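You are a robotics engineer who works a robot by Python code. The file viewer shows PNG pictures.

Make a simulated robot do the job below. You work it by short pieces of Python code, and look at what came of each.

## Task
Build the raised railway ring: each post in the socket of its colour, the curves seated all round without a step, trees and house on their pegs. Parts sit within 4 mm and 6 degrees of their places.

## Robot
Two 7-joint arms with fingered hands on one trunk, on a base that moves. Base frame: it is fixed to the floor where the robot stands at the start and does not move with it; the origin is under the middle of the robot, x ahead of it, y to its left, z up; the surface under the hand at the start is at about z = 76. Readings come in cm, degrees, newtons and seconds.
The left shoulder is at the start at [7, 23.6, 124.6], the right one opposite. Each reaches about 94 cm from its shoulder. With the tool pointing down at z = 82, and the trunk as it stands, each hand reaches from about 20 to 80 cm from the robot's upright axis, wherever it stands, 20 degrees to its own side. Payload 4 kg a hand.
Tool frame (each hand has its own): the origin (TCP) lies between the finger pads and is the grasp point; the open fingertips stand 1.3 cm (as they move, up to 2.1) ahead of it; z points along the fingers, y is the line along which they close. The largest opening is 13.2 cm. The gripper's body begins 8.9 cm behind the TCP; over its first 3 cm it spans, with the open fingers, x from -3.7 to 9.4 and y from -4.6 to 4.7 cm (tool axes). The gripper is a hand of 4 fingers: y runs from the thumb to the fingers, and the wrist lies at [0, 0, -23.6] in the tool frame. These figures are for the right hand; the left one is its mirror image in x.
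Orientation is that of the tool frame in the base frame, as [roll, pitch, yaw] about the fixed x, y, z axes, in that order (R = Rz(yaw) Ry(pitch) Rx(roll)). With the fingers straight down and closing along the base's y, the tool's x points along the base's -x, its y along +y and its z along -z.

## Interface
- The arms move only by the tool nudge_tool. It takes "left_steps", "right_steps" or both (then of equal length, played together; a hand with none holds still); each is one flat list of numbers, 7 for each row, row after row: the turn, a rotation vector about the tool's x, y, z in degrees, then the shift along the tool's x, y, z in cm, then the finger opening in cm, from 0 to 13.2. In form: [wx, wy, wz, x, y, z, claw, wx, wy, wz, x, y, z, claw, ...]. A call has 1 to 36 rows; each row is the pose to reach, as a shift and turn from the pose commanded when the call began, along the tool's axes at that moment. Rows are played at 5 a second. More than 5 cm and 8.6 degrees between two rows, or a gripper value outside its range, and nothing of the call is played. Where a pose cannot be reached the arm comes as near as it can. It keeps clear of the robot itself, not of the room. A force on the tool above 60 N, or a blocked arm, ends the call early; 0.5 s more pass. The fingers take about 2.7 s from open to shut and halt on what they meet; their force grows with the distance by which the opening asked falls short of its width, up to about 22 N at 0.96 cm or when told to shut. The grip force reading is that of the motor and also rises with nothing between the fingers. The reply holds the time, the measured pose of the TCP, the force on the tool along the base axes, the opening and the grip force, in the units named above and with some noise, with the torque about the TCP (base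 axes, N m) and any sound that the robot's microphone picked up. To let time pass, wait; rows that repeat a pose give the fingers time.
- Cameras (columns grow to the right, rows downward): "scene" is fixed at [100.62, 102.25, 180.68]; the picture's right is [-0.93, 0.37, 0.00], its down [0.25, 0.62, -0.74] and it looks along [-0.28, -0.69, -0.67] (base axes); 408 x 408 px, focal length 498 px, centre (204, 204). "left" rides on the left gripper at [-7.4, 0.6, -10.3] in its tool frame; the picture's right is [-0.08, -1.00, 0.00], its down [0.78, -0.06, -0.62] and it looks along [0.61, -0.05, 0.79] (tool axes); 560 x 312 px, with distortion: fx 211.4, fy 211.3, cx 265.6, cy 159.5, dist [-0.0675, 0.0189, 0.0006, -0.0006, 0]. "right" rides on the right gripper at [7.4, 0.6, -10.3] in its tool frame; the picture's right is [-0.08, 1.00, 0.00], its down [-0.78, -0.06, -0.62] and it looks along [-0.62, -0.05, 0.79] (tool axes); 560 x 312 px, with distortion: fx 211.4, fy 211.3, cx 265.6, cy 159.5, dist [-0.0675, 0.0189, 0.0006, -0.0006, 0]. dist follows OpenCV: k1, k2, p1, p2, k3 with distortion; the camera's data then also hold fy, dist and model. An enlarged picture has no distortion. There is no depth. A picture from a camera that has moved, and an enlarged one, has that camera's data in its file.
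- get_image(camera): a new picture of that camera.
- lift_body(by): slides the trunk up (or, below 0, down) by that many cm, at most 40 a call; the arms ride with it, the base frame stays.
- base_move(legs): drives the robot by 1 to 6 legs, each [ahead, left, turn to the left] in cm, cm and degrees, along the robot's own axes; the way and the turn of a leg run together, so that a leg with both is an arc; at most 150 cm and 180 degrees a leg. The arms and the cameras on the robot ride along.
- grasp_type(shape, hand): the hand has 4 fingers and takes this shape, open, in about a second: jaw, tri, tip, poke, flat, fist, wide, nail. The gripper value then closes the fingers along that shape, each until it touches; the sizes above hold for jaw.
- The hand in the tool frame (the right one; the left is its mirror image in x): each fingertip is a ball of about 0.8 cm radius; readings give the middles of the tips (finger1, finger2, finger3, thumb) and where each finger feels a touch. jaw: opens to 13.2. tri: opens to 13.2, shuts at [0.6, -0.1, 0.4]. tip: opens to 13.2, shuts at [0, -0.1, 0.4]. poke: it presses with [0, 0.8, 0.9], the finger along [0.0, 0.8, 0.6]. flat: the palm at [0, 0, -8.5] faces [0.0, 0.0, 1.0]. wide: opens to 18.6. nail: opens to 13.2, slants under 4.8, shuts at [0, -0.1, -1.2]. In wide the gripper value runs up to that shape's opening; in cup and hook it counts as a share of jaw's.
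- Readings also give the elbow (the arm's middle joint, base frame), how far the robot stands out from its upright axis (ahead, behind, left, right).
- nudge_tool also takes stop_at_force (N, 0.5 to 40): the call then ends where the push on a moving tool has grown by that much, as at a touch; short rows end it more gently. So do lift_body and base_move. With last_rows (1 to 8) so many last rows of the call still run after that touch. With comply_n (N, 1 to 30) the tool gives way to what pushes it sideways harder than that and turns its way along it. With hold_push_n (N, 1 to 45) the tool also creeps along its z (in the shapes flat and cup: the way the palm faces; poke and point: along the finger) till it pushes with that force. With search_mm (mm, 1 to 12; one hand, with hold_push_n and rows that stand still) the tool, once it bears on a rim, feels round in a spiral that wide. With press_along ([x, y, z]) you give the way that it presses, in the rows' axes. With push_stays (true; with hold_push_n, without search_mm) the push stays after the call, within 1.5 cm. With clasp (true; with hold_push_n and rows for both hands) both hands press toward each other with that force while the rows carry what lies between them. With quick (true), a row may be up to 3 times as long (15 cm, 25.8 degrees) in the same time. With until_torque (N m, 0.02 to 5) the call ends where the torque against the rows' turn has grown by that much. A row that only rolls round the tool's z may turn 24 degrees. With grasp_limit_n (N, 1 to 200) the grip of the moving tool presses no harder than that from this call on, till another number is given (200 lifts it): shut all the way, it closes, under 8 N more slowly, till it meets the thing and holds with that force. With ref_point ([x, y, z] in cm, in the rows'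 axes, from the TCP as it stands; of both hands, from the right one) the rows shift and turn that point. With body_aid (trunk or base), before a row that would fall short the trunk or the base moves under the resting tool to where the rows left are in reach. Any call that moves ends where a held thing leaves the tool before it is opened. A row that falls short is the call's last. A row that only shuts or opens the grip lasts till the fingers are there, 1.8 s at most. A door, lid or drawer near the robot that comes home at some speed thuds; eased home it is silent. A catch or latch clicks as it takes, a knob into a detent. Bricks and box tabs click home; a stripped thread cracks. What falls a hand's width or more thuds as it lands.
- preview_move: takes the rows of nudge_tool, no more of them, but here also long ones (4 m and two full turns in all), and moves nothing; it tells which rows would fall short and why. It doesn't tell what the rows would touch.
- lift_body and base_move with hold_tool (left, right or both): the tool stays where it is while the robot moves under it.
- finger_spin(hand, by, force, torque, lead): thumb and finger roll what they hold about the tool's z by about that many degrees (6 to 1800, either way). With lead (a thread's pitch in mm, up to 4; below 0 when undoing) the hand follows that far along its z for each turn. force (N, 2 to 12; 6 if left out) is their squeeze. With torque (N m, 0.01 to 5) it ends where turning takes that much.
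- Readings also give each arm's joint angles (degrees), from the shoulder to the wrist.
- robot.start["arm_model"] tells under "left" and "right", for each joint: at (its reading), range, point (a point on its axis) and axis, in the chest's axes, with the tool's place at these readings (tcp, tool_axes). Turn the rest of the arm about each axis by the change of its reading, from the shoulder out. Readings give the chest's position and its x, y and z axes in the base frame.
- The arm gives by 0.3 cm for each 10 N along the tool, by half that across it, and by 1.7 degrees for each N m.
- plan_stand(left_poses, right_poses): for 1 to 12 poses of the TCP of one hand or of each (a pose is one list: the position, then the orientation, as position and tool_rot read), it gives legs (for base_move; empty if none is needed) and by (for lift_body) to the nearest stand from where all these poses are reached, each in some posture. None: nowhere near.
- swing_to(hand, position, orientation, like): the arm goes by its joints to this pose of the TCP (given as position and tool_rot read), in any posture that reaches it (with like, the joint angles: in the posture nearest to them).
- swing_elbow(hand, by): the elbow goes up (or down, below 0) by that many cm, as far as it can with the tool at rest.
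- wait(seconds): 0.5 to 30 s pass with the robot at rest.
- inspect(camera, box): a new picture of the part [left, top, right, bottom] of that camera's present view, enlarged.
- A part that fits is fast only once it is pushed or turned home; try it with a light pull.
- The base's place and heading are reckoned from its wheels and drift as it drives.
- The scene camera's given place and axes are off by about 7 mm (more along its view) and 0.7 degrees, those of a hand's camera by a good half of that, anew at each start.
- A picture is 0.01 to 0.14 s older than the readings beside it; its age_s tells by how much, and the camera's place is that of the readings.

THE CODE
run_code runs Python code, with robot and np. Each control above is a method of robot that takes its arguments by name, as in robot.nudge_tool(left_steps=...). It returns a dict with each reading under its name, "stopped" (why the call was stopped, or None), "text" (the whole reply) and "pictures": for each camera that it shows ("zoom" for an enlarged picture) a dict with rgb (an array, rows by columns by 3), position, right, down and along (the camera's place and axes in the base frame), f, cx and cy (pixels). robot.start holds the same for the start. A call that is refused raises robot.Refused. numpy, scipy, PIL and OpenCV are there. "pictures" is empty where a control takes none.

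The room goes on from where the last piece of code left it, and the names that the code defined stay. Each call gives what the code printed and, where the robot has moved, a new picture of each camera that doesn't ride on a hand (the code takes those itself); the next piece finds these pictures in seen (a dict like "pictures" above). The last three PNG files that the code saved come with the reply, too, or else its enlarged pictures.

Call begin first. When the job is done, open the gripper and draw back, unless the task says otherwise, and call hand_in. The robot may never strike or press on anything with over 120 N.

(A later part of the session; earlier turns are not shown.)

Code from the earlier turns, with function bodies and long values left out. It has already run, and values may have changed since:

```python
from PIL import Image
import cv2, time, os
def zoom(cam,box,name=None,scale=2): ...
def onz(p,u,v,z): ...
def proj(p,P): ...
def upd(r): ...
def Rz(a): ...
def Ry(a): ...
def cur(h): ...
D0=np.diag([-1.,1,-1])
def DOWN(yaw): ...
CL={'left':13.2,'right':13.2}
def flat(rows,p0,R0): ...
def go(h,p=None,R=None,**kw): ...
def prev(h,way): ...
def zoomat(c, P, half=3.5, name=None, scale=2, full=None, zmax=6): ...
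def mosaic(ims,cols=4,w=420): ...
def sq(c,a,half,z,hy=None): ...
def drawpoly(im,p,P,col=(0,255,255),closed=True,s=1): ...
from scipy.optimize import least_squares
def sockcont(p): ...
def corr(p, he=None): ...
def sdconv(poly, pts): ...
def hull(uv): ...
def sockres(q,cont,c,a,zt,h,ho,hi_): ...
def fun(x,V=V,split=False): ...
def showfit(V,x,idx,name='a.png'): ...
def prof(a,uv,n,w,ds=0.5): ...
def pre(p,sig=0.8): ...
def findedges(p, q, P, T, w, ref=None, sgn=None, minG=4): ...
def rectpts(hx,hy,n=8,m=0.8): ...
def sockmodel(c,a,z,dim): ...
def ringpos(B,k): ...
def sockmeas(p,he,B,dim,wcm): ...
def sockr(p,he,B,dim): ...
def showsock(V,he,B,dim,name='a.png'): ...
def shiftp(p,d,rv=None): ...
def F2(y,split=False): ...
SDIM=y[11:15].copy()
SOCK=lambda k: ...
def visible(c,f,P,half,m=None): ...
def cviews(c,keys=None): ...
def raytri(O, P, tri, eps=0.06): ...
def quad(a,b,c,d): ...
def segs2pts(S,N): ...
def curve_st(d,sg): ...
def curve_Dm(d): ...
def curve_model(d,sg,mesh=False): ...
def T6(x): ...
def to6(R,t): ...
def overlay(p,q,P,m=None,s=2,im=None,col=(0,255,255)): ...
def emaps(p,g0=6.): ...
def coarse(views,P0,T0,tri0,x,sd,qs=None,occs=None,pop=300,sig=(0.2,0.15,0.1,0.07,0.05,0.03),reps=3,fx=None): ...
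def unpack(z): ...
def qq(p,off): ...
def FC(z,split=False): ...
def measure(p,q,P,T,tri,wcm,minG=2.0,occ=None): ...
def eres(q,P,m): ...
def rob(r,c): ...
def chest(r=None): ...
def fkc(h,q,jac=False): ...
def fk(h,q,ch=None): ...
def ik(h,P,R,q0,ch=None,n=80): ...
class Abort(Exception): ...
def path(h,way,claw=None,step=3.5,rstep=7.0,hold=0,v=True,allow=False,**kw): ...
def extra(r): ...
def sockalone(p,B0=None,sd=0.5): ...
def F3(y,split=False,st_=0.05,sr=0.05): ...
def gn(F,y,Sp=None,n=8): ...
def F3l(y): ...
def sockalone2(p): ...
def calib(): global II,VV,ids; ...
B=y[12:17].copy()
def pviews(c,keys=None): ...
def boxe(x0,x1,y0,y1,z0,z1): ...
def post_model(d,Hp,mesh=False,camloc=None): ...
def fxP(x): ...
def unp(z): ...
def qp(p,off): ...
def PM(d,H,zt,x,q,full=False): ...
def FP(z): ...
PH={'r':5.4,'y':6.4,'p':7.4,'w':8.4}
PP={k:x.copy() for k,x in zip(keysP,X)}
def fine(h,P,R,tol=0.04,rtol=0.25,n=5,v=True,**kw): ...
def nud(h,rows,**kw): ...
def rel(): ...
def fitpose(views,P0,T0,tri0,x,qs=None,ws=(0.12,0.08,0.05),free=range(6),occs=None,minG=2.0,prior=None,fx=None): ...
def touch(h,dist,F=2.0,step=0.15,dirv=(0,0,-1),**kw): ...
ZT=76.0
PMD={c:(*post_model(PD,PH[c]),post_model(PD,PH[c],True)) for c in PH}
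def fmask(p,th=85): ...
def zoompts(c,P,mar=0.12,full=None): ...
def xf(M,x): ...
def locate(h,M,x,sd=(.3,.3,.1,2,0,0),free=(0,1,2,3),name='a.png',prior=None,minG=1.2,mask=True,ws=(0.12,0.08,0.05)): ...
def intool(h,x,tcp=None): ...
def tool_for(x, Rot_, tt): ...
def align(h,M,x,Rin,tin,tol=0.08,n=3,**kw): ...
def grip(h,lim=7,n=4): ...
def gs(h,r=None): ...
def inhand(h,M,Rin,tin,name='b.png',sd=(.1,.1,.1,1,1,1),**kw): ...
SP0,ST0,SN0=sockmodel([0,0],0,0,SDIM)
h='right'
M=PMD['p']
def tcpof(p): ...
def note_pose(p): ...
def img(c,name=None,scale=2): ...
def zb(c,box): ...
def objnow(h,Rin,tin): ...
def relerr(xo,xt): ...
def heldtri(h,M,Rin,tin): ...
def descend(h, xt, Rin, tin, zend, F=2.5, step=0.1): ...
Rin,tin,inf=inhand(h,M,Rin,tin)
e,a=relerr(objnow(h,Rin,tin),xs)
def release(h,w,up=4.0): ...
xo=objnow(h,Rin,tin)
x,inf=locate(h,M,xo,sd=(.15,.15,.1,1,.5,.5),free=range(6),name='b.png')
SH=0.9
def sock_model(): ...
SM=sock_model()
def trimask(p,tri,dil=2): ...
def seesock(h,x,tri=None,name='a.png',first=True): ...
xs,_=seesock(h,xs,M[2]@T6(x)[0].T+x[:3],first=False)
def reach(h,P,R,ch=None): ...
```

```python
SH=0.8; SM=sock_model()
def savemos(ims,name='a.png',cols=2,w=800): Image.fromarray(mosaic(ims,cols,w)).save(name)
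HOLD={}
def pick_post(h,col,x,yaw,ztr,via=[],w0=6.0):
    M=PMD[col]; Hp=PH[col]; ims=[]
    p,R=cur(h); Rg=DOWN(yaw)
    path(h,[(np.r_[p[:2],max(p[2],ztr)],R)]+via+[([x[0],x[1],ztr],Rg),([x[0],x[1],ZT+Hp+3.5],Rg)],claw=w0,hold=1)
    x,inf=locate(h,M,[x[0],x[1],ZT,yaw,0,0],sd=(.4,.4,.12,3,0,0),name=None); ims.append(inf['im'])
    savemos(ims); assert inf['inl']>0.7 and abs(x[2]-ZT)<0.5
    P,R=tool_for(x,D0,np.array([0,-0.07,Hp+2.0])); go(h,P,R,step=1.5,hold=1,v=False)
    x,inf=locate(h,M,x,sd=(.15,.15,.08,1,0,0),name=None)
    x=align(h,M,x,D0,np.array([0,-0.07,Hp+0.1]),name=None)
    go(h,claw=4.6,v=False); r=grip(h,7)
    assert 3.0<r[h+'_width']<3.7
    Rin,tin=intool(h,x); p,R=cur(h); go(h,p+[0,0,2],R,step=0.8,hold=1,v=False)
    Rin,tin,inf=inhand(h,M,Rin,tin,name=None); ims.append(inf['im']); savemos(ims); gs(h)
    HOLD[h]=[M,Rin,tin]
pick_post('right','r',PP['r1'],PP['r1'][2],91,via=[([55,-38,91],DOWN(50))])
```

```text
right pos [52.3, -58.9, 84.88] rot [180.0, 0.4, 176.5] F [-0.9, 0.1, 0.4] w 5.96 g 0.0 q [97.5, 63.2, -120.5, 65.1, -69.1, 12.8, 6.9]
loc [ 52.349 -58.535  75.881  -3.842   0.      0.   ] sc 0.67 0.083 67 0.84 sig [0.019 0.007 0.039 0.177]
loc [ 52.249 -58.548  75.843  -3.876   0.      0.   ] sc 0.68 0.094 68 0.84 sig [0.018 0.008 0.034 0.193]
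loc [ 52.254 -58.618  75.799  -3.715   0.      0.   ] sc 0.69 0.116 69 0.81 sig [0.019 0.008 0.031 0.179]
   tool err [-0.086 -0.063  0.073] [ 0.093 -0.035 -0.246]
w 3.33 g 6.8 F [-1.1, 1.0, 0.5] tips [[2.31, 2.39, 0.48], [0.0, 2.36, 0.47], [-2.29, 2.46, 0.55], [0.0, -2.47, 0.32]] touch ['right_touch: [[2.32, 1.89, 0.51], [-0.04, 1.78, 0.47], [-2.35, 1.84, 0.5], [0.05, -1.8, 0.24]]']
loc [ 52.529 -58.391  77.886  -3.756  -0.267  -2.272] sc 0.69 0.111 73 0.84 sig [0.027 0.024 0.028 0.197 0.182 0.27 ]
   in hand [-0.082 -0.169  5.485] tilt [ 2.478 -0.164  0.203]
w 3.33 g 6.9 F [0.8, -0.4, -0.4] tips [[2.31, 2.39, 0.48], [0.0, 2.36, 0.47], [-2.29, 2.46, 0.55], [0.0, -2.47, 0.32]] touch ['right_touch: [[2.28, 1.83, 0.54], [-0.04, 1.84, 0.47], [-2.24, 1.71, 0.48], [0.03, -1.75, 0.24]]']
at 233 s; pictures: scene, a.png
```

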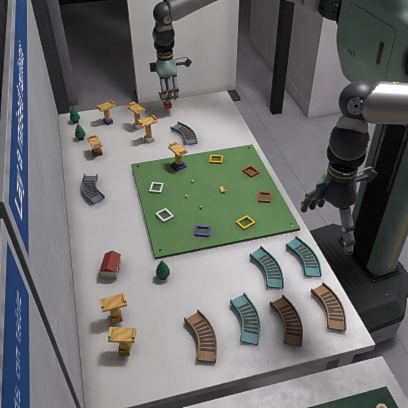

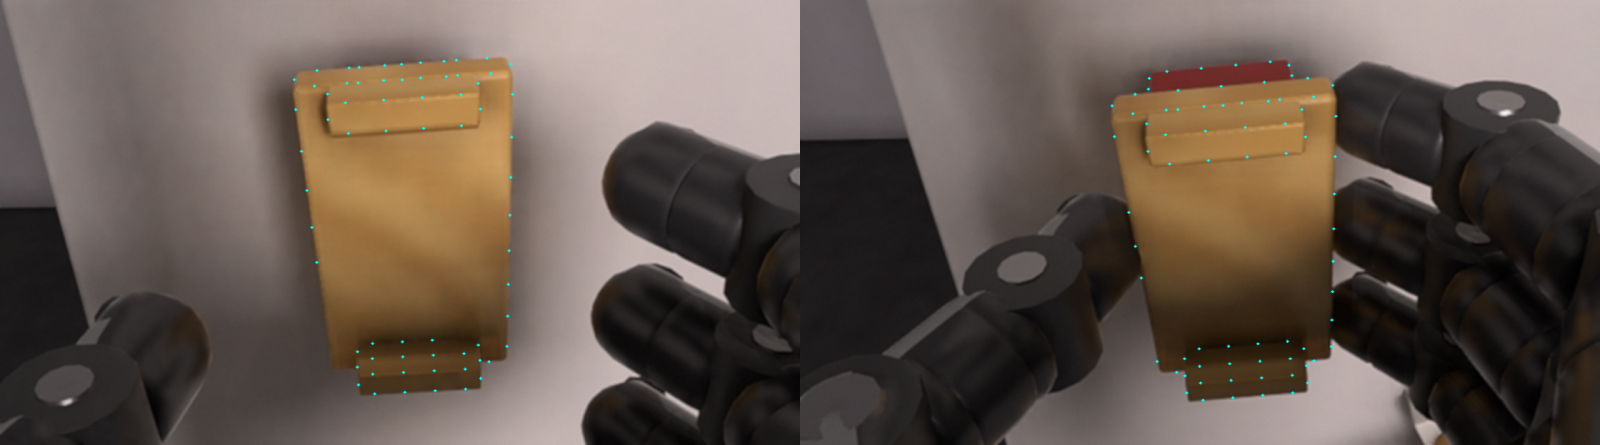

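```python
def sockx(k,flip=False): c,a=ringpos(B,k); return np.array([c[0],c[1],B[4],a+(180 if flip else 0),0,0])
def look_ps(h,xs,first=False):
    M,Rin,tin=HOLD[h]
    Rin,tin,inf=inhand(h,M,Rin,tin,name=None,sd=(.06,.06,.05,.5,.5,.5)); HOLD[h]=[M,Rin,tin]
    xs,im=seesock(h,xs,heldtri(h,M,Rin,tin),name=None,first=first)
    e,a=relerr(objnow(h,Rin,tin),xs); print('ERR',e,a); return xs,e,a,[inf['im'],im]
def hover_post(h,xs,ztr,via=[]):
    M,Rin,tin=HOLD[h]; u=Rz(xs[3])[:,0]*(1 if h=='right' else -1)
    if (T6(xs)[0]@Rin.T)[:,0]@u*(1 if h=='right' else -1)>0: u=-u
    P,R=tool_for(xs+np.r_[u*3.6+[0,0,1.5],0,0,0],Rin,tin); p,R0=cur(h)
    path(h,[(np.r_[p[:2],max(ztr,p[2])],R0)]+via+[([P[0],P[1],ztr],R),(P,R)],hold=1)
    xs,e,a,ims=look_ps(h,xs,True); savemos(ims); return xs
def insert_post(h,xs,tries=3):
    IM=[]
    for t in range(tries):
        for i in range(4):
            M,Rin,tin=HOLD[h]; P,R=tool_for(xs+[0,0,0.4,0,0,0],Rin,tin)
            if t>0 and i==0: p,R0=cur(h); go(h,p+[0,0,0.5],R0,v=False)
            go(h,P,R,step=1,hold=2,v=False); xs,e,a,ims=look_ps(h,xs)
            if np.abs(e[:2]).max()<0.065 and np.abs(a).max()<0.9: break
        IM=ims; M,Rin,tin=HOLD[h]; z0=cur(h)[0][2]
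        descend(h,xs,Rin,tin,-1.2,F=2.5); xs,e,a,ims=look_ps(h,xs); savemos(IM+ims); print('sank',z0-cur(h)[0][2])
        if e[2]<-0.6: return xs,True
    return xs,False
h='right'; xs=hover_post(h,sockx(4),90,via=[([45,-35,90],DOWN(0))])
xs,ok=insert_post(h,xs,1); print(ok)
```

```text
>> right hand out of reach, approached as far as the arm can: row 23 (row 23: joint 5, 7 at its end (1 is at the shoulder); short by 0.5 cm and 3.0 degrees)
STOPPED None
right pos [39.96, -21.92, 89.79] rot [178.7, 0.9, 86.5] F [-0.7, 0.7, 0.4] w 3.32 g 7.6 q [92.7, 50.3, -99.9, 129.9, -83.5, -5.2, 172.6]
Traceback (most recent call last):
  File "code48", line 26, in <module>
    h='right'; xs=hover_post(h,sockx(4),90,via=[([45,-35,90],DOWN(0))])
                  ~~~~~~~~~~^^^^^^^^^^^^^^^^^^^^^^^^^^^^^^^^^^^^^^^^^^^
  File "code48", line 12, in hover_post
    path(h,[(np.r_[p[:2],max(ztr,p[2])],R0)]+via+[([P[0],P[1],ztr],R),(P,R)],hold=1)
    ~~~~^^^^^^^^^^^^^^^^^^^^^^^^^^^^^^^^^^^^^^^^^^^^^^^^^^^^^^^^^^^^^^^^^^^^^^^^^^^^
  File "code25", line 14, in path
    if not allow: st(h); raise Abort(r['stopped'])
                         ^^^^^^^^^^^^^^^^^^^^^^^^^
Abort: None
at 238 s; pictures: scene
```

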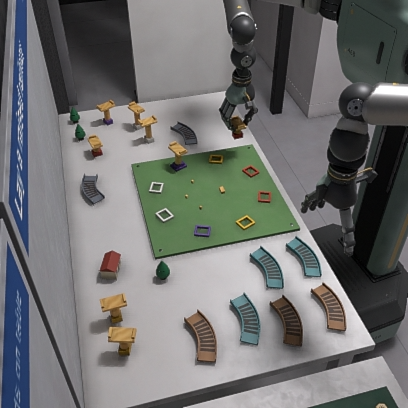

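```python
def sockx(k,yaw): 
    c,a=ringpos(B,k); a=yaw+((a-yaw+90)%180-90); return np.array([c[0],c[1],B[4],a,0,0])
xs=hover_post(h,sockx(4,15),90)
xs,ok=insert_post(h,xs,1); print(ok)
```

```text
right pos [43.46, -10.02, 84.68] rot [177.9, -0.1, -164.7] F [-0.3, -0.5, -0.6] w 3.27 g 6.5 q [98.7, 26.0, -117.8, 114.5, -63.1, -1.9, 70.6]
loc [43.41  -9.731 79.225 15.508  0.043  1.3  ] sc 0.72 0.135 68 0.93 sig [0.025 0.025 0.03  0.225 0.161 0.277]
   in hand [-0.045 -0.076  5.495] tilt [-1.694  0.178 -0.008]
sock [ 39.756 -10.773  77.867  15.259] sc 1.00 0.105 100 1.0 d [-0.079  0.139 -0.05  -0.033]
ERR [3.799 0.044 1.357] [1.3   0.046 0.248]
loc [ 39.824 -10.918  78.41   15.012   0.262  -0.011] sc 0.69 0.121 69 0.91 sig [0.023 0.024 0.029 0.206 0.158 0.264]
   in hand [-0.047 -0.093  5.497] tilt [ 0.157 -0.008  0.044]
sock [ 39.918 -10.986  77.869  15.189] sc 0.98 0.116 43 0.95 d [ 0.162 -0.213  0.002 -0.07 ]
ERR [-0.073  0.09   0.54 ] [-0.011  0.262 -0.178]
loc [ 39.804 -10.883  78.379  15.439  -0.287   0.047] sc 0.73 0.107 72 0.88 sig [0.023 0.021 0.027 0.224 0.157 0.246]
   in hand [-0.041 -0.094  5.481] tilt [ 0.024  0.026 -0.01 ]
sock [ 39.81  -10.879  77.871  15.144] sc 0.99 0.098 42 0.95 d [-0.108  0.107  0.002 -0.045]
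ERR [-0.007 -0.003  0.508] [ 0.048 -0.286  0.295]
descend: stopped in row 15 (right hand): the forc [0.2, -0.3, 1.1] [0.03, 0.0, 0.0] 3.18
loc [ 39.703 -11.069  77.083  14.899   0.16   -0.599] sc 0.65 0.144 65 0.89 sig [0.033 0.031 0.035 0.232 0.203 0.329]
   in hand [-0.006 -0.12   5.466] tilt [0.57  0.277 0.01 ]
sock [ 39.752 -11.01   77.872  14.988] sc 0.89 0.067 25 0.96 d [-0.058 -0.131  0.001 -0.156]
ERR [-0.063 -0.044 -0.789] [-0.599  0.161 -0.088]
sank 1.311000000000007
True
at 249 s; pictures: scene, a.png
```

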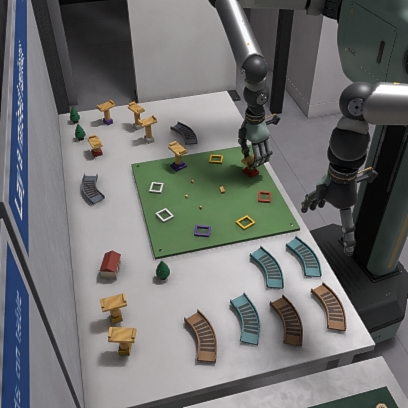

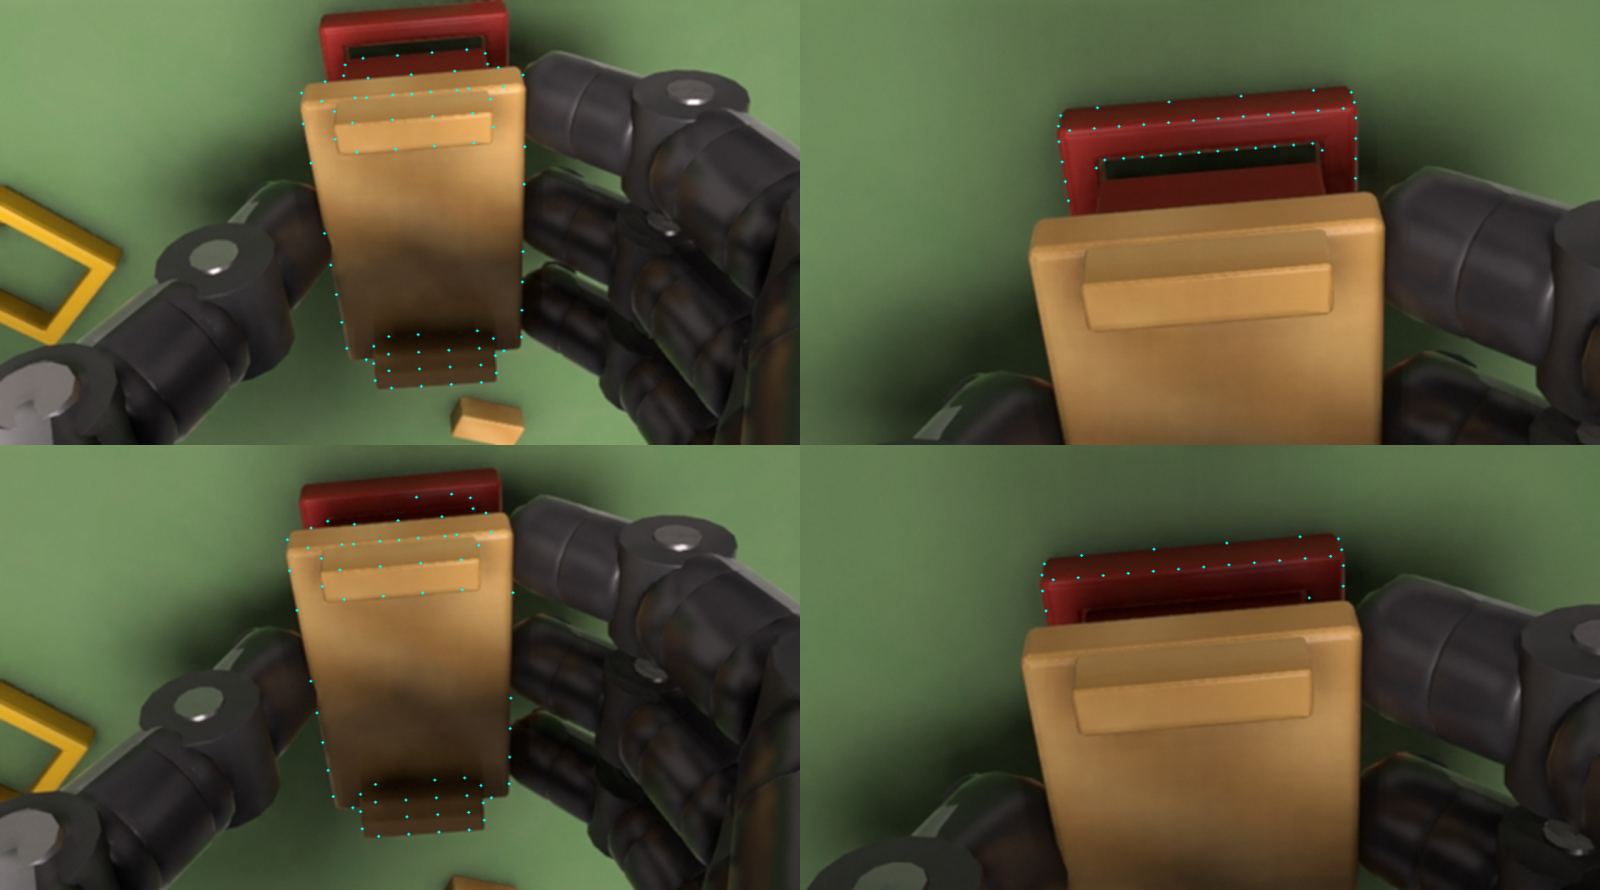

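```python
release(h,5.5,5)
path(h,[([40,-12,92],DOWN(15)),([38,-38,88],DOWN(15))],claw=13.2)
prev(h,[([18,-50,84],DOWN(30))])
go(h,[18,-50,84],DOWN(30)); img(h,'a.png'); zoom('scene',[225,140,285,200],'c.png',1.2);
```

```text
right pos [37.95, -37.81, 88.12] rot [179.7, -0.3, -165.1] F [-0.3, 0.0, 0.3] w 13.06 g 0.1 q [113.1, 75.4, -127.0, 125.5, -74.8, -3.5, 32.8]
every row is in reach
right fingertips at the last pose, as now bent (base frame): [[12.4, -45.0, 83.4], [14.3, -43.9, 83.4], [16.3, -42.7, 83.4], [21.9, -56.8, 83.7]]
right pos [18.02, -50.28, 83.88] rot [-179.9, 0.1, -149.8] F [0.2, -0.4, 0.4] w 13.06 g 0.0 q [81.3, 119.8, -107.9, 131.4, -67.4, -13.1, -22.0]
at 257 s; pictures: scene, a.png, c.png
```

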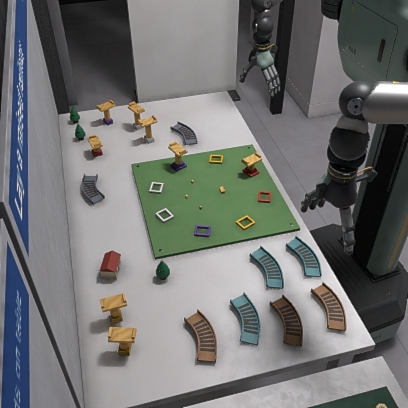

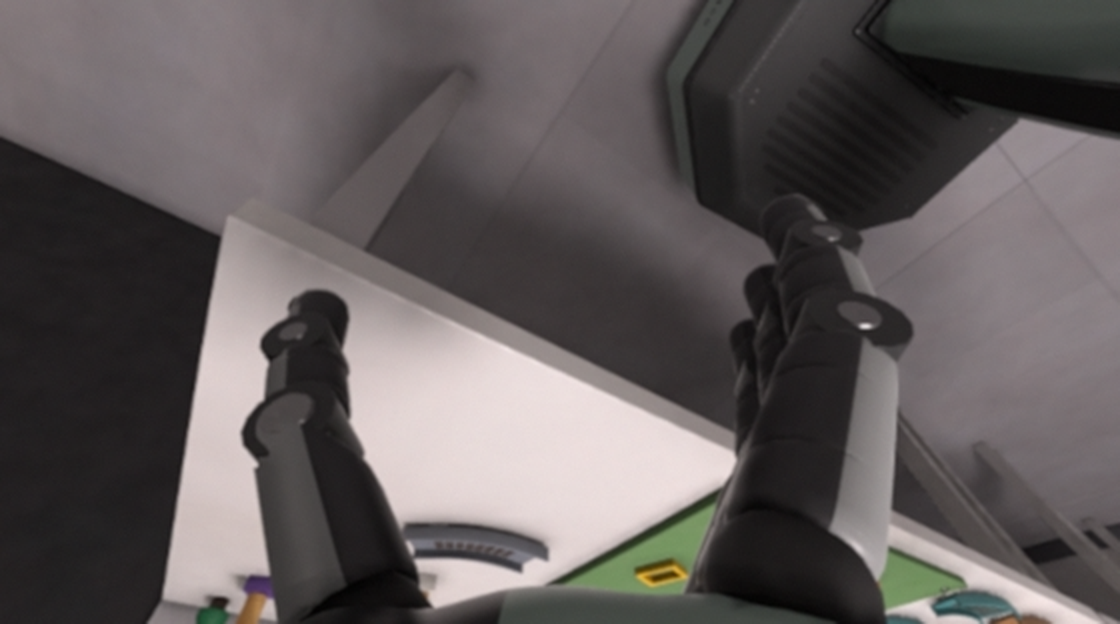

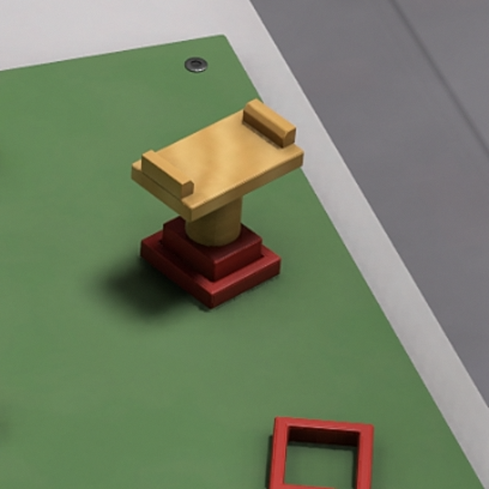

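```python
f=img(h); print('leg',onz(corr(f),231,36,0),'corner',onz(corr(f),115,109,76),onz(corr(f),367,228,76))
go(h,[18,-50,84],DOWN(105)@Ry(-20)); f=img(h,'a.png')
q=corr(f); im=cv2.resize(f['rgb'],None,fx=2,fy=2)
for yy in (-10,0):
  for xx in (-10,0,10,20,30):
    uv=proj(q,np.array([[xx,yy,z] for z in np.arange(20,110,5)]))*2
    if yy==-10: cv2.polylines(im,[uv.astype(np.int32)],False,(255,255,0),1); cv2.putText(im,str(xx),tuple(uv[8].astype(int)),0,.6,(255,0,0),2)
for z in (30,76,90):
    uv=proj(q,np.array([[xx,-10,z] for xx in np.arange(-20,40,5)]))*2; cv2.polylines(im,[uv.astype(np.int32)],False,(0,255,255),1)
Image.fromarray(im).save('a.png')
```

```text
leg [ 28.69  -61.104   0.   ] corner [ 24.836 -63.613  76.   ] [ 29.713 -27.474  76.   ]
right pos [18.14, -50.04, 83.93] rot [179.9, 19.8, -75.2] F [-1.4, 0.3, 0.3] w 13.06 g 0.0 q [74.1, 114.4, -102.2, 116.2, -68.2, 13.6, -105.5]
at 260 s; pictures: scene, a.png
```

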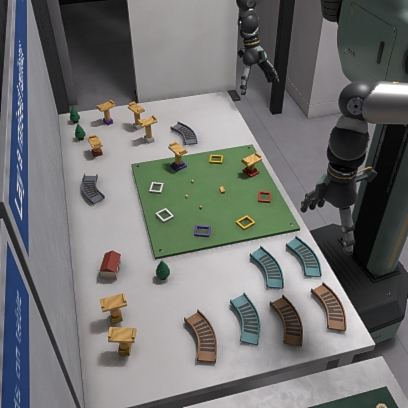

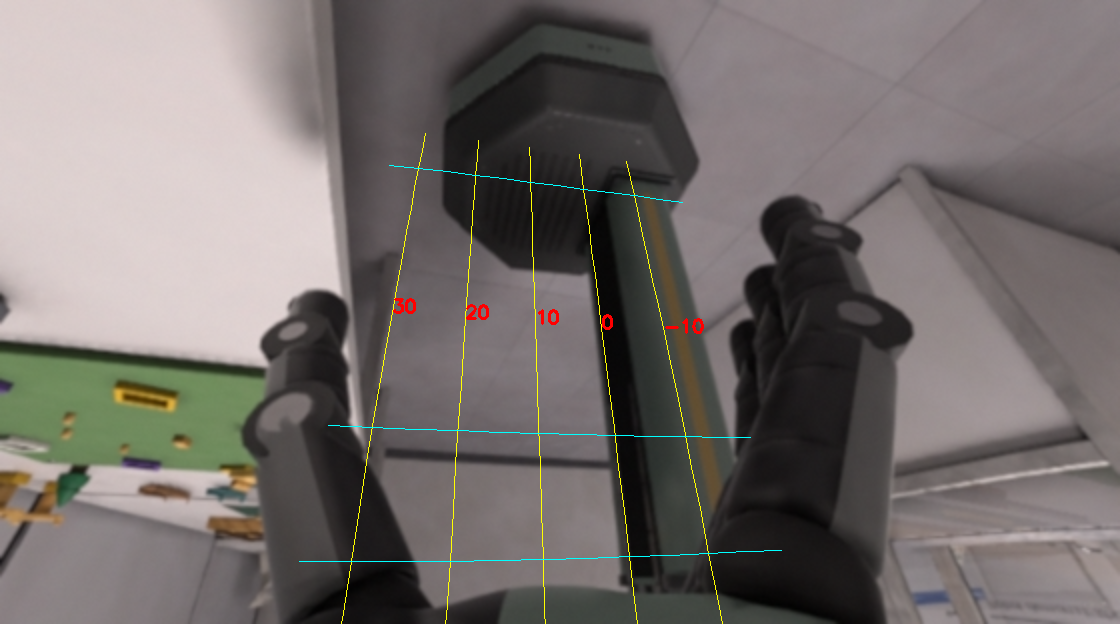

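```python
path(h,[([18,-50,84],DOWN(30)),([38,-38,88],DOWN(15)),([48,-28,97],DOWN(0))])
def chest_at(bx,by,dz=0,hd=0): c,Rc=chest(); return np.array([bx,by,124.3+dz]),Rz(hd)
tests=[('w2',[66.2,-51.9,84.5],109),('w2up',[66.2,-51.9,96],109),('p2',[75.9,-59.4,83.5],17),('p2up',[75.9,-59.4,95],17),('r2',[84,-41.5,81.5],90),('r2up',[84,-41.5,93],90),('k7',[71,-14.8,85.5],150),('k0',[72.7,-1.9,85.5],15),('k0up',[72.7,-1.9,96],15),('k1',[64.7,8.3,84.5],60),('k3',[41.5,2,82.5],-30),('k3up',[41.5,2,92],-30)]
for stn in [(14,-3),(18,-3)]:
    print(stn)
    for nm,P,yw in tests: print('  ',nm,reach('right',P,DOWN(yw),chest_at(*stn)))
```

```text
right pos [47.56, -27.52, 96.96] rot [-179.7, -0.1, -179.6] F [0.9, -0.1, -0.8] w 13.06 g 0.1 q [117.2, 50.5, -119.7, 115.7, -75.5, 11.5, 61.8]
(14, -3)
   w2 (array([  90.,   63., -107.,   79.,  -74.,    4.,  -92.]), np.float64(0.0))
   w2up (array([ 114.,   62., -120.,   84.,  -82.,   12.,  -90.]), np.float64(0.0))
   p2 (array([  87.,   33., -138.,   23.,  -62.,   43.,  -15.]), np.float64(0.0))
   p2up (array([ 101.,   35., -139.,   29.,  -76.,   42.,  -22.]), np.float64(0.0))
   r2 (array([  84.,   14., -146.,   20.,  -52.,   51.,  -61.]), np.float64(2.69))
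   r2up (array([  98.,   17., -144.,   29.,  -67.,   48.,  -71.]), np.float64(0.0))
   k7 (array([  96.,   20., -114.,   83.,  -68.,    8.,  -87.]), np.float64(0.0))
   k0 (array([  93.,   -1., -114.,   63.,  -70.,   14.,   51.]), np.float64(0.0))
   k0up (array([ 108.,   -1., -118.,   70.,  -69.,   27.,   56.]), np.float64(0.0))
   k1 (array([  93.,  -11., -112.,   68.,  -70.,   11.,   21.]), np.float64(0.0))
   k3 (array([  91.,   -5., -112.,  119.,  -70.,   -9.,  151.]), np.float64(0.0))
   k3up (array([ 108.,   -3., -105.,  126.,  -67.,    5.,  158.]), np.float64(0.0))
(18, -3)
   w2 (array([  89.,   69., -105.,   89.,  -75.,    0.,  -90.]), np.float64(0.0))
   w2up (array([ 118.,   69., -122.,   93.,  -83.,    9.,  -87.]), np.float64(0.53))
   p2 (array([  86.,   49., -108.,   42.,  -74.,   14.,  -22.]), np.float64(0.0))
   p2up (array([ 104.,   50., -121.,   49.,  -81.,   20.,  -19.]), np.float64(0.0))
   r2 (array([  85.,   28., -111.,   37.,  -72.,   15.,  -77.]), np.float64(0.0))
   r2up (array([ 101.,   31., -121.,   49.,  -76.,   23.,  -72.]), np.float64(0.0))
   k7 (array([  97.,   24., -114.,   94.,  -68.,    5.,  -80.]), np.float64(0.0))
   k0 (array([  95.,    3., -113.,   76.,  -68.,   11.,   59.]), np.float64(0.0))
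   k0up (array([ 110.,    3., -116.,   82.,  -68.,   24.,   64.]), np.float64(0.0))
   k1 (array([  94.,  -10., -112.,   78.,  -68.,    9.,   29.]), np.float64(0.0))
   k3 (array([  90.,   -8., -112.,  123.,  -71.,  -12.,  159.]), np.float64(0.0))
   k3up (array([ 108.,   -7., -103.,  131.,  -67.,    4.,  167.]), np.float64(0.0))
at 265 s; pictures: scene
```

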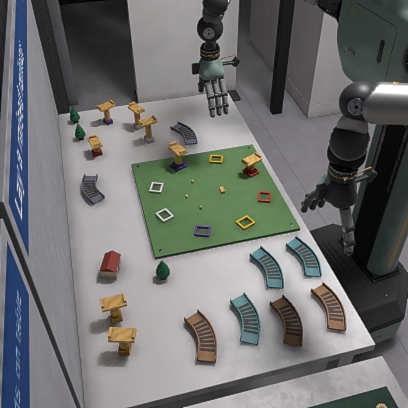

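```python
B0=B.copy()
def W(x):
    # start-frame (x,y[,yaw]) -> present frame
    d=B[2]-B0[2]; p=Rz(d)[:2,:2]@(np.array(x[:2])-B0[:2])+B[:2]
    return np.r_[p,x[2]+d] if len(x)>2 else p
def Winv(x):
    d=B[2]-B0[2]; p=Rz(-d)[:2,:2]@(np.array(x[:2])-B[:2])+B0[:2]
    return np.r_[p,x[2]-d] if len(x)>2 else p
FILLED={6:'p',4:'r'}
def fitring(obs,upd_=True):
    global B
    def F(u): return np.concatenate([np.r_[ringpos([u[0],u[1],u[2],B[3]],k)[0]-x[:2],(((u[2]+45*k-x[3]+90)%180)-90)*0.1] for k,x in obs])
    s=least_squares(F,B[:3]); print('ring',s.x,'change',s.x-B[:3],'res',np.abs(s.fun).max().round(3),'z',np.array([x[2] for k,x in obs]))
    if upd_: B=B.copy(); B[:3]=s.x
def reloc(h,sd=0.8,ks=None):
    f=img(h); obs=[]; ims=[]; sh=np.zeros(2)
    ks=[k for k in (ks or range(8)) if k not in FILLED and visible(h,corr(f),SOCK(k),(3,3))]
    ks.sort(key=lambda k:np.linalg.norm(SOCK(k)-f['position']))
    for k in ks:
        x=sockx(k,0); p=zoomat(h,x[:3],5,full=corr(f)); emaps(p,3.)
        x,sc=coarse([p],*SM,x,(sd,sd,.02,1,0,0),sig=(0.5,0.3,0.2,0.1,0.05,0.03),pop=400)
        x,inf=fitpose([p],*SM,x,free=(0,1,2,3),minG=0.8,ws=(0.1,0.06,0.05),prior=(1,1,0.03,1,1,1)); print(k,x[:4],round(sc,2),inf['inl'])
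        ims.append(overlay(p,corr(p),xf(SM,x),inf['ms'][0]))
        if sc>0.7 and inf['inl']>0.75: obs.append((k,x))
    savemos(ims,'a.png',3,500); fitring(obs)
def drive(ahead,left,turn=0):
    r=upd(robot.base_move(legs=[[ahead,left,turn]])); extra(r); print(r['stopped'],r['robot x, y, heading'],r['chest position']); return r
drive(19,-3.4)
go('right',[60,-10,97],DOWN(0)); reloc('right')
```

```text
None [18.05, -3.09, -0.2] [18.64, -3.36, 124.97]
right pos [59.6, -10.05, 97.28] rot [179.9, 0.1, 179.8] F [0.7, 0.3, -0.9] w 13.06 g 0.1 q [114.0, 21.7, -110.2, 121.9, -69.1, 13.0, 98.7]
7 [ 70.773 -14.862  77.957 -29.609] 0.99 0.97
0 [72.4   -1.984 77.964 15.359] 0.98 0.96
ring [55.992 -6.462 15.332] change [-0.253 -0.037  0.039] res 0.02 z [77.957 77.964]
at 270 s; pictures: scene, a.png
```

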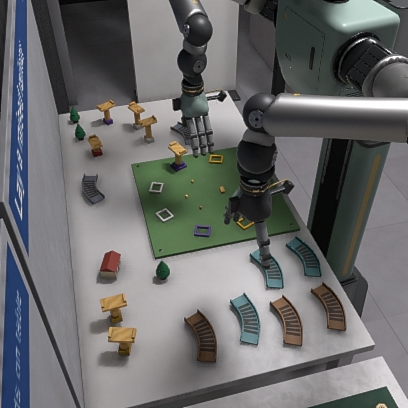

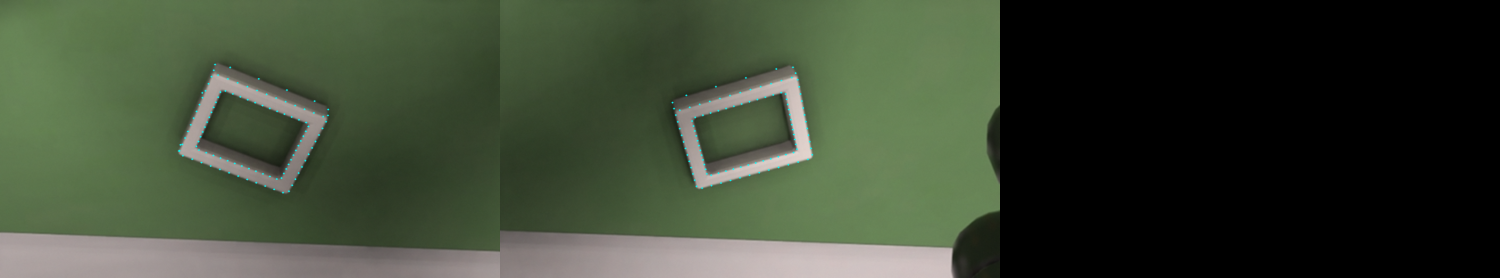

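```python
x=W(PP['w2']); pick_post('right','w',x,x[2]-180,96)
```

```text
right pos [66.15, -52.19, 87.72] rot [179.9, -0.3, 108.9] F [0.3, 0.7, 0.2] w 6.02 g 0.0 q [109.7, 68.5, -128.4, 93.8, -69.5, 6.0, 94.9]
loc [ 65.832 -51.95   75.898 -71.317   0.      0.   ] sc 0.77 0.107 86 0.92 sig [0.007 0.015 0.031 0.175]
loc [ 65.99  -51.981  75.879 -71.317   0.      0.   ] sc 0.77 0.125 84 0.82 sig [0.008 0.016 0.03  0.19 ]
loc [ 65.979 -51.991  75.807 -71.353   0.      0.   ] sc 0.76 0.131 81 0.9 sig [0.007 0.017 0.027 0.183]
   tool err [-0.137 -0.055  0.027] [-0.098 -0.261  0.176]
loc [ 65.987 -51.928  76.004 -71.328   0.      0.   ] sc 0.79 0.123 82 0.89 sig [0.007 0.017 0.029 0.188]
   tool err [-0.033 -0.086  0.022] [0.277 0.018 0.187]
loc [ 65.958 -51.962  75.788 -71.333   0.      0.   ] sc 0.78 0.124 83 0.87 sig [0.008 0.017 0.027 0.185]
   tool err [-0.073 -0.051 -0.048] [ 0.208 -0.035 -0.339]
w 3.17 g 6.6 F [-0.7, -0.2, -0.3] tips [[2.28, 2.41, 0.5], [0.02, 2.43, 0.49], [-2.22, 2.45, 0.49], [0.02, -2.65, 0.36]] touch ['right_touch: [[2.33, 1.68, 0.48], [0.1, 1.64, 0.43], [-2.29, 1.67, 0.51], [0.01, -1.93, 0.38]]']
loc [ 65.937 -51.937  78.184 -71.886   0.291  -0.916] sc 0.73 0.146 74 0.88 sig [0.017 0.022 0.033 0.204 0.121 0.131]
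   in hand [-0.037 -0.12   8.445] tilt [0.426 0.232 0.601]
w 3.17 g 7.2 F [0.0, 0.5, 0.2] tips [[2.28, 2.41, 0.5], [0.02, 2.43, 0.49], [-2.22, 2.45, 0.49], [0.02, -2.65, 0.36]] touch ['right_touch: [[2.33, 1.68, 0.5], [-0.01, 1.74, 0.52], [-2.37, 1.8, 0.46], [0.05, -1.92, 0.47]]']
at 283 s; pictures: scene, a.png
```

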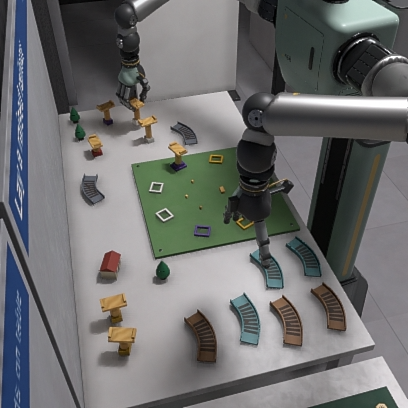

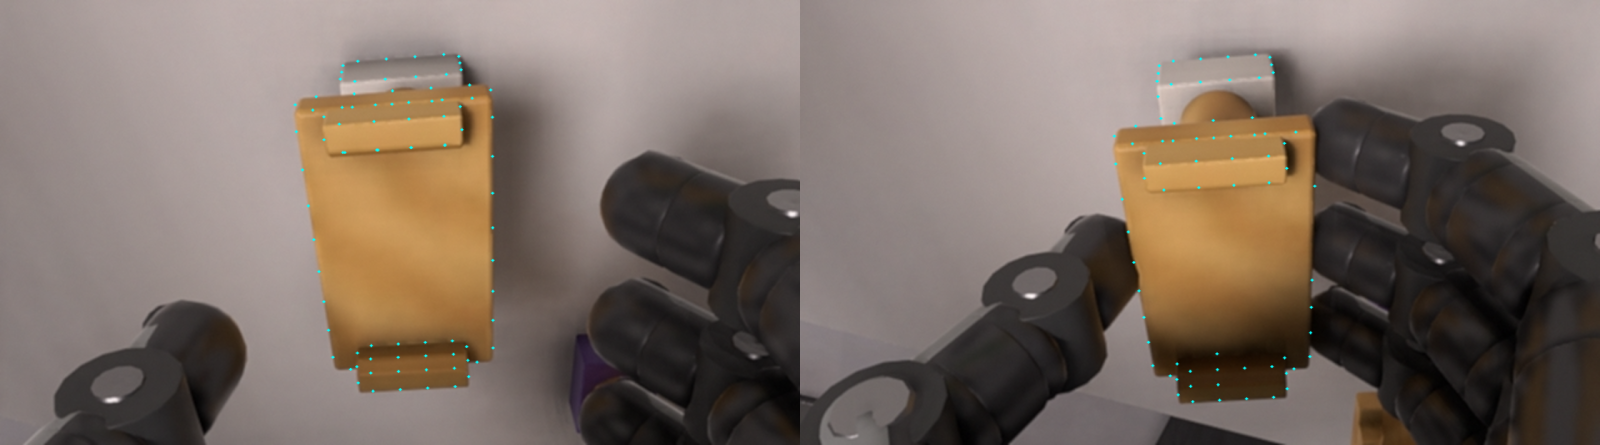

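```python
xs=hover_post(h,sockx(7,-30),96)
xs,ok=insert_post(h,xs,2); print(ok)
```

```text
right pos [74.04, -16.74, 87.56] rot [179.3, 0.2, 150.9] F [0.7, -0.6, -0.5] w 3.18 g 7.2 q [99.7, 24.0, -116.4, 91.1, -66.7, 8.0, 95.9]
loc [ 73.976 -16.711  79.345 -29.468  -0.186  -0.249] sc 0.81 0.121 66 0.94 sig [0.02  0.016 0.035 0.257 0.108 0.14 ]
   in hand [-0.018 -0.121  8.342] tilt [ 0.19  -0.113  0.072]
sock [ 70.725 -14.855  77.927 -29.65 ] sc 1.00 0.028 100 1.0 d [-0.05   0.028  0.009  0.018]
ERR [ 3.744 -0.005  1.419] [-0.249 -0.186  0.182]
loc [ 70.461 -14.755  78.311 -29.747   0.087   0.262] sc 0.77 0.156 77 0.83 sig [0.022 0.024 0.028 0.261 0.136 0.162]
   in hand [-0.03  -0.103  8.394] tilt [-0.27   0.115 -0.247]
sock [ 70.696 -14.808  77.93  -29.768] sc 0.97 0.087 37 0.89 d [-0.029  0.046  0.003 -0.118]
ERR [-0.23  -0.07   0.381] [0.262 0.087 0.021]
loc [ 70.682 -14.883  78.166 -29.999   0.011  -0.343] sc 0.75 0.124 75 0.88 sig [0.019 0.017 0.027 0.257 0.104 0.156]
   in hand [-0.031 -0.164  8.38 ] tilt [ 0.493 -0.074  0.332]
sock [ 70.639 -14.803  77.929 -29.731] sc 0.98 0.056 53 1.0 d [-0.057  0.005 -0.     0.037]
ERR [ 0.077 -0.049  0.236] [-0.343  0.012 -0.268]
loc [ 70.617 -14.802  78.375 -29.776   0.042  -0.022] sc 0.78 0.14 75 0.93 sig [0.018 0.018 0.029 0.255 0.105 0.15 ]
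   in hand [-0.037 -0.127  8.404] tilt [-0.301  0.046 -0.148]
sock [ 70.634 -14.739  77.932 -29.683] sc 0.98 0.063 53 1.0 d [-0.005  0.064  0.002  0.048]
ERR [ 0.017 -0.062  0.443] [-0.022  0.042 -0.093]
descend: stopped in row 17 (right hand): the forc [1.4, -0.7, 0.4] [-0.03, -0.05, -0.01] 3.17
loc [ 70.569 -14.909  77.07  -29.886  -0.391  -0.475] sc 0.71 0.142 76 0.8 sig [0.028 0.021 0.031 0.242 0.14  0.159]
   in hand [-0.075 -0.189  8.36 ] tilt [ 0.466 -0.334  0.105]
sock [ 70.642 -14.867  77.929 -29.662] sc 0.94 0.067 38 0.89 d [ 0.009 -0.128 -0.003  0.021]
ERR [-0.043 -0.073 -0.859] [-0.476 -0.39  -0.226]
sank 1.347999999999999
True
at 295 s; pictures: scene, a.png
```

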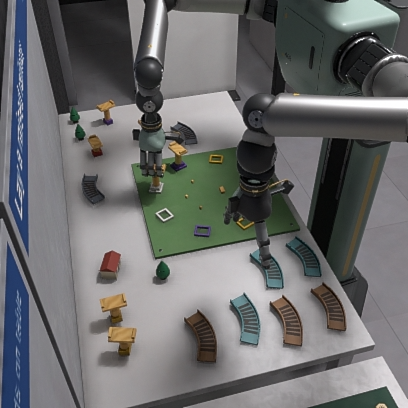

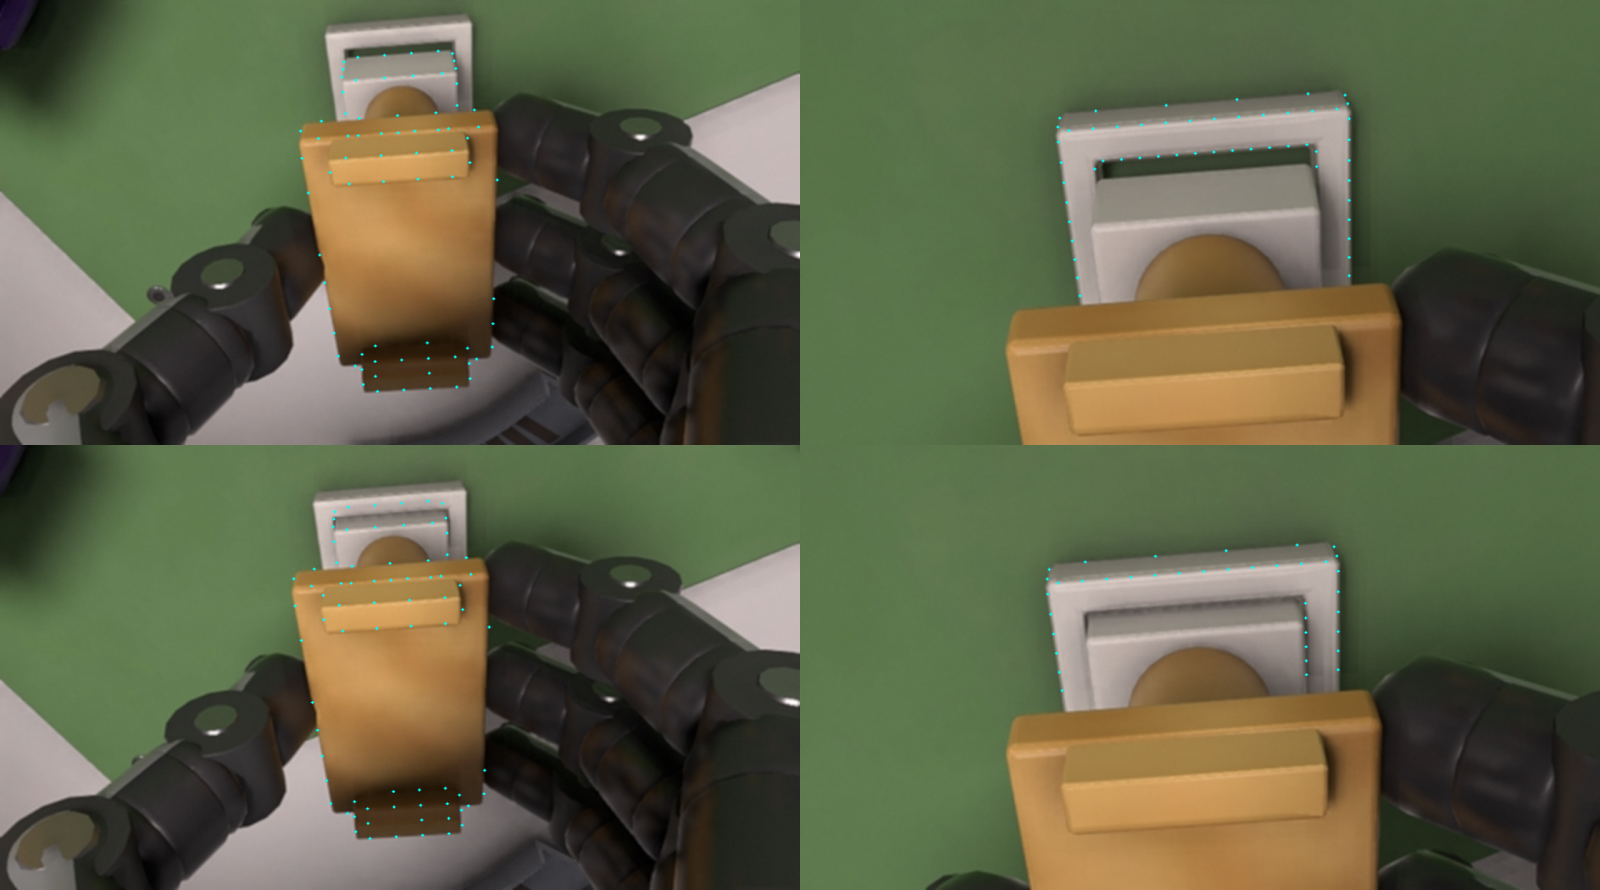

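```python
import io,contextlib
def quiet(fn,*a,keep=('ERR','sank','descend','>>','STOP','w ','in hand'),**k):
    b=io.StringIO()
    try:
        with contextlib.redirect_stdout(b): r=fn(*a,**k)
    except BaseException:
        print(b.getvalue()); raise
    print('\n'.join(l[:150] for l in b.getvalue().split('\n') if l.strip().startswith(keep))); return r
release(h,5.5,5); FILLED[7]='w'
go('left',[62,42,98],DOWN(180))
x=W(PP['w1']); quiet(pick_post,'right','w',x,x[2],92); os.replace('a.png','b.png')
xs=quiet(hover_post,h,sockx(0,15),97)
xs,ok=quiet(insert_post,h,xs,2); print(ok)
```

```text
left pos [61.98, 41.82, 98.01] rot [180.0, 0.2, 0.0] F [-0.3, -0.5, 0.0] w 13.2 g 0.1 q [132.3, 73.5, -133.3, 110.4, -84.1, 9.5, 33.3]
w 3.28 g 7.2 F [-0.1, 0.9, -0.3] tips [[2.27, 2.38, 0.52], [0.0, 2.39, 0.48], [-2.35, 2.39, 0.44], [0.01, -2.59, 0.3]] touch ['right_touch: [[2.24, 1.
   in hand [-0.006 -0.107  8.515] tilt [ 0.693 -0.191  0.762]
w 3.28 g 6.9 F [0.0, -0.8, -0.7] tips [[2.27, 2.38, 0.52], [0.0, 2.39, 0.48], [-2.35, 2.39, 0.44], [0.01, -2.59, 0.3]] touch ['right_touch: [[2.26, 1.
   in hand [-0.    -0.127  8.485] tilt [0.089 0.077 0.056]
ERR [ 3.672 -0.059  1.364] [-0.516  0.279  0.169]
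   in hand [ 0.025 -0.089  8.438] tilt [-0.177 -0.014 -0.052]
ERR [-0.077  0.028  0.448] [ 0.185  0.065 -0.314]
   in hand [ 0.021 -0.066  8.443] tilt [-0.196  0.001 -0.027]
ERR [-0.033  0.03   0.381] [0.19  0.205 0.413]
descend: stopped in row 17 (right hand): the forc [-0.4, -0.2, 1.4] [0.06, 0.01, 0.0] 3.28
   in hand [-0.098 -0.085  8.539] tilt [ 0.099 -0.181  0.04 ]
ERR [ 0.229 -0.03  -0.939] [ 0.288 -0.57  -0.275]
sank 1.2240000000000038
True
at 322 s; pictures: scene, b.png, a.png
```

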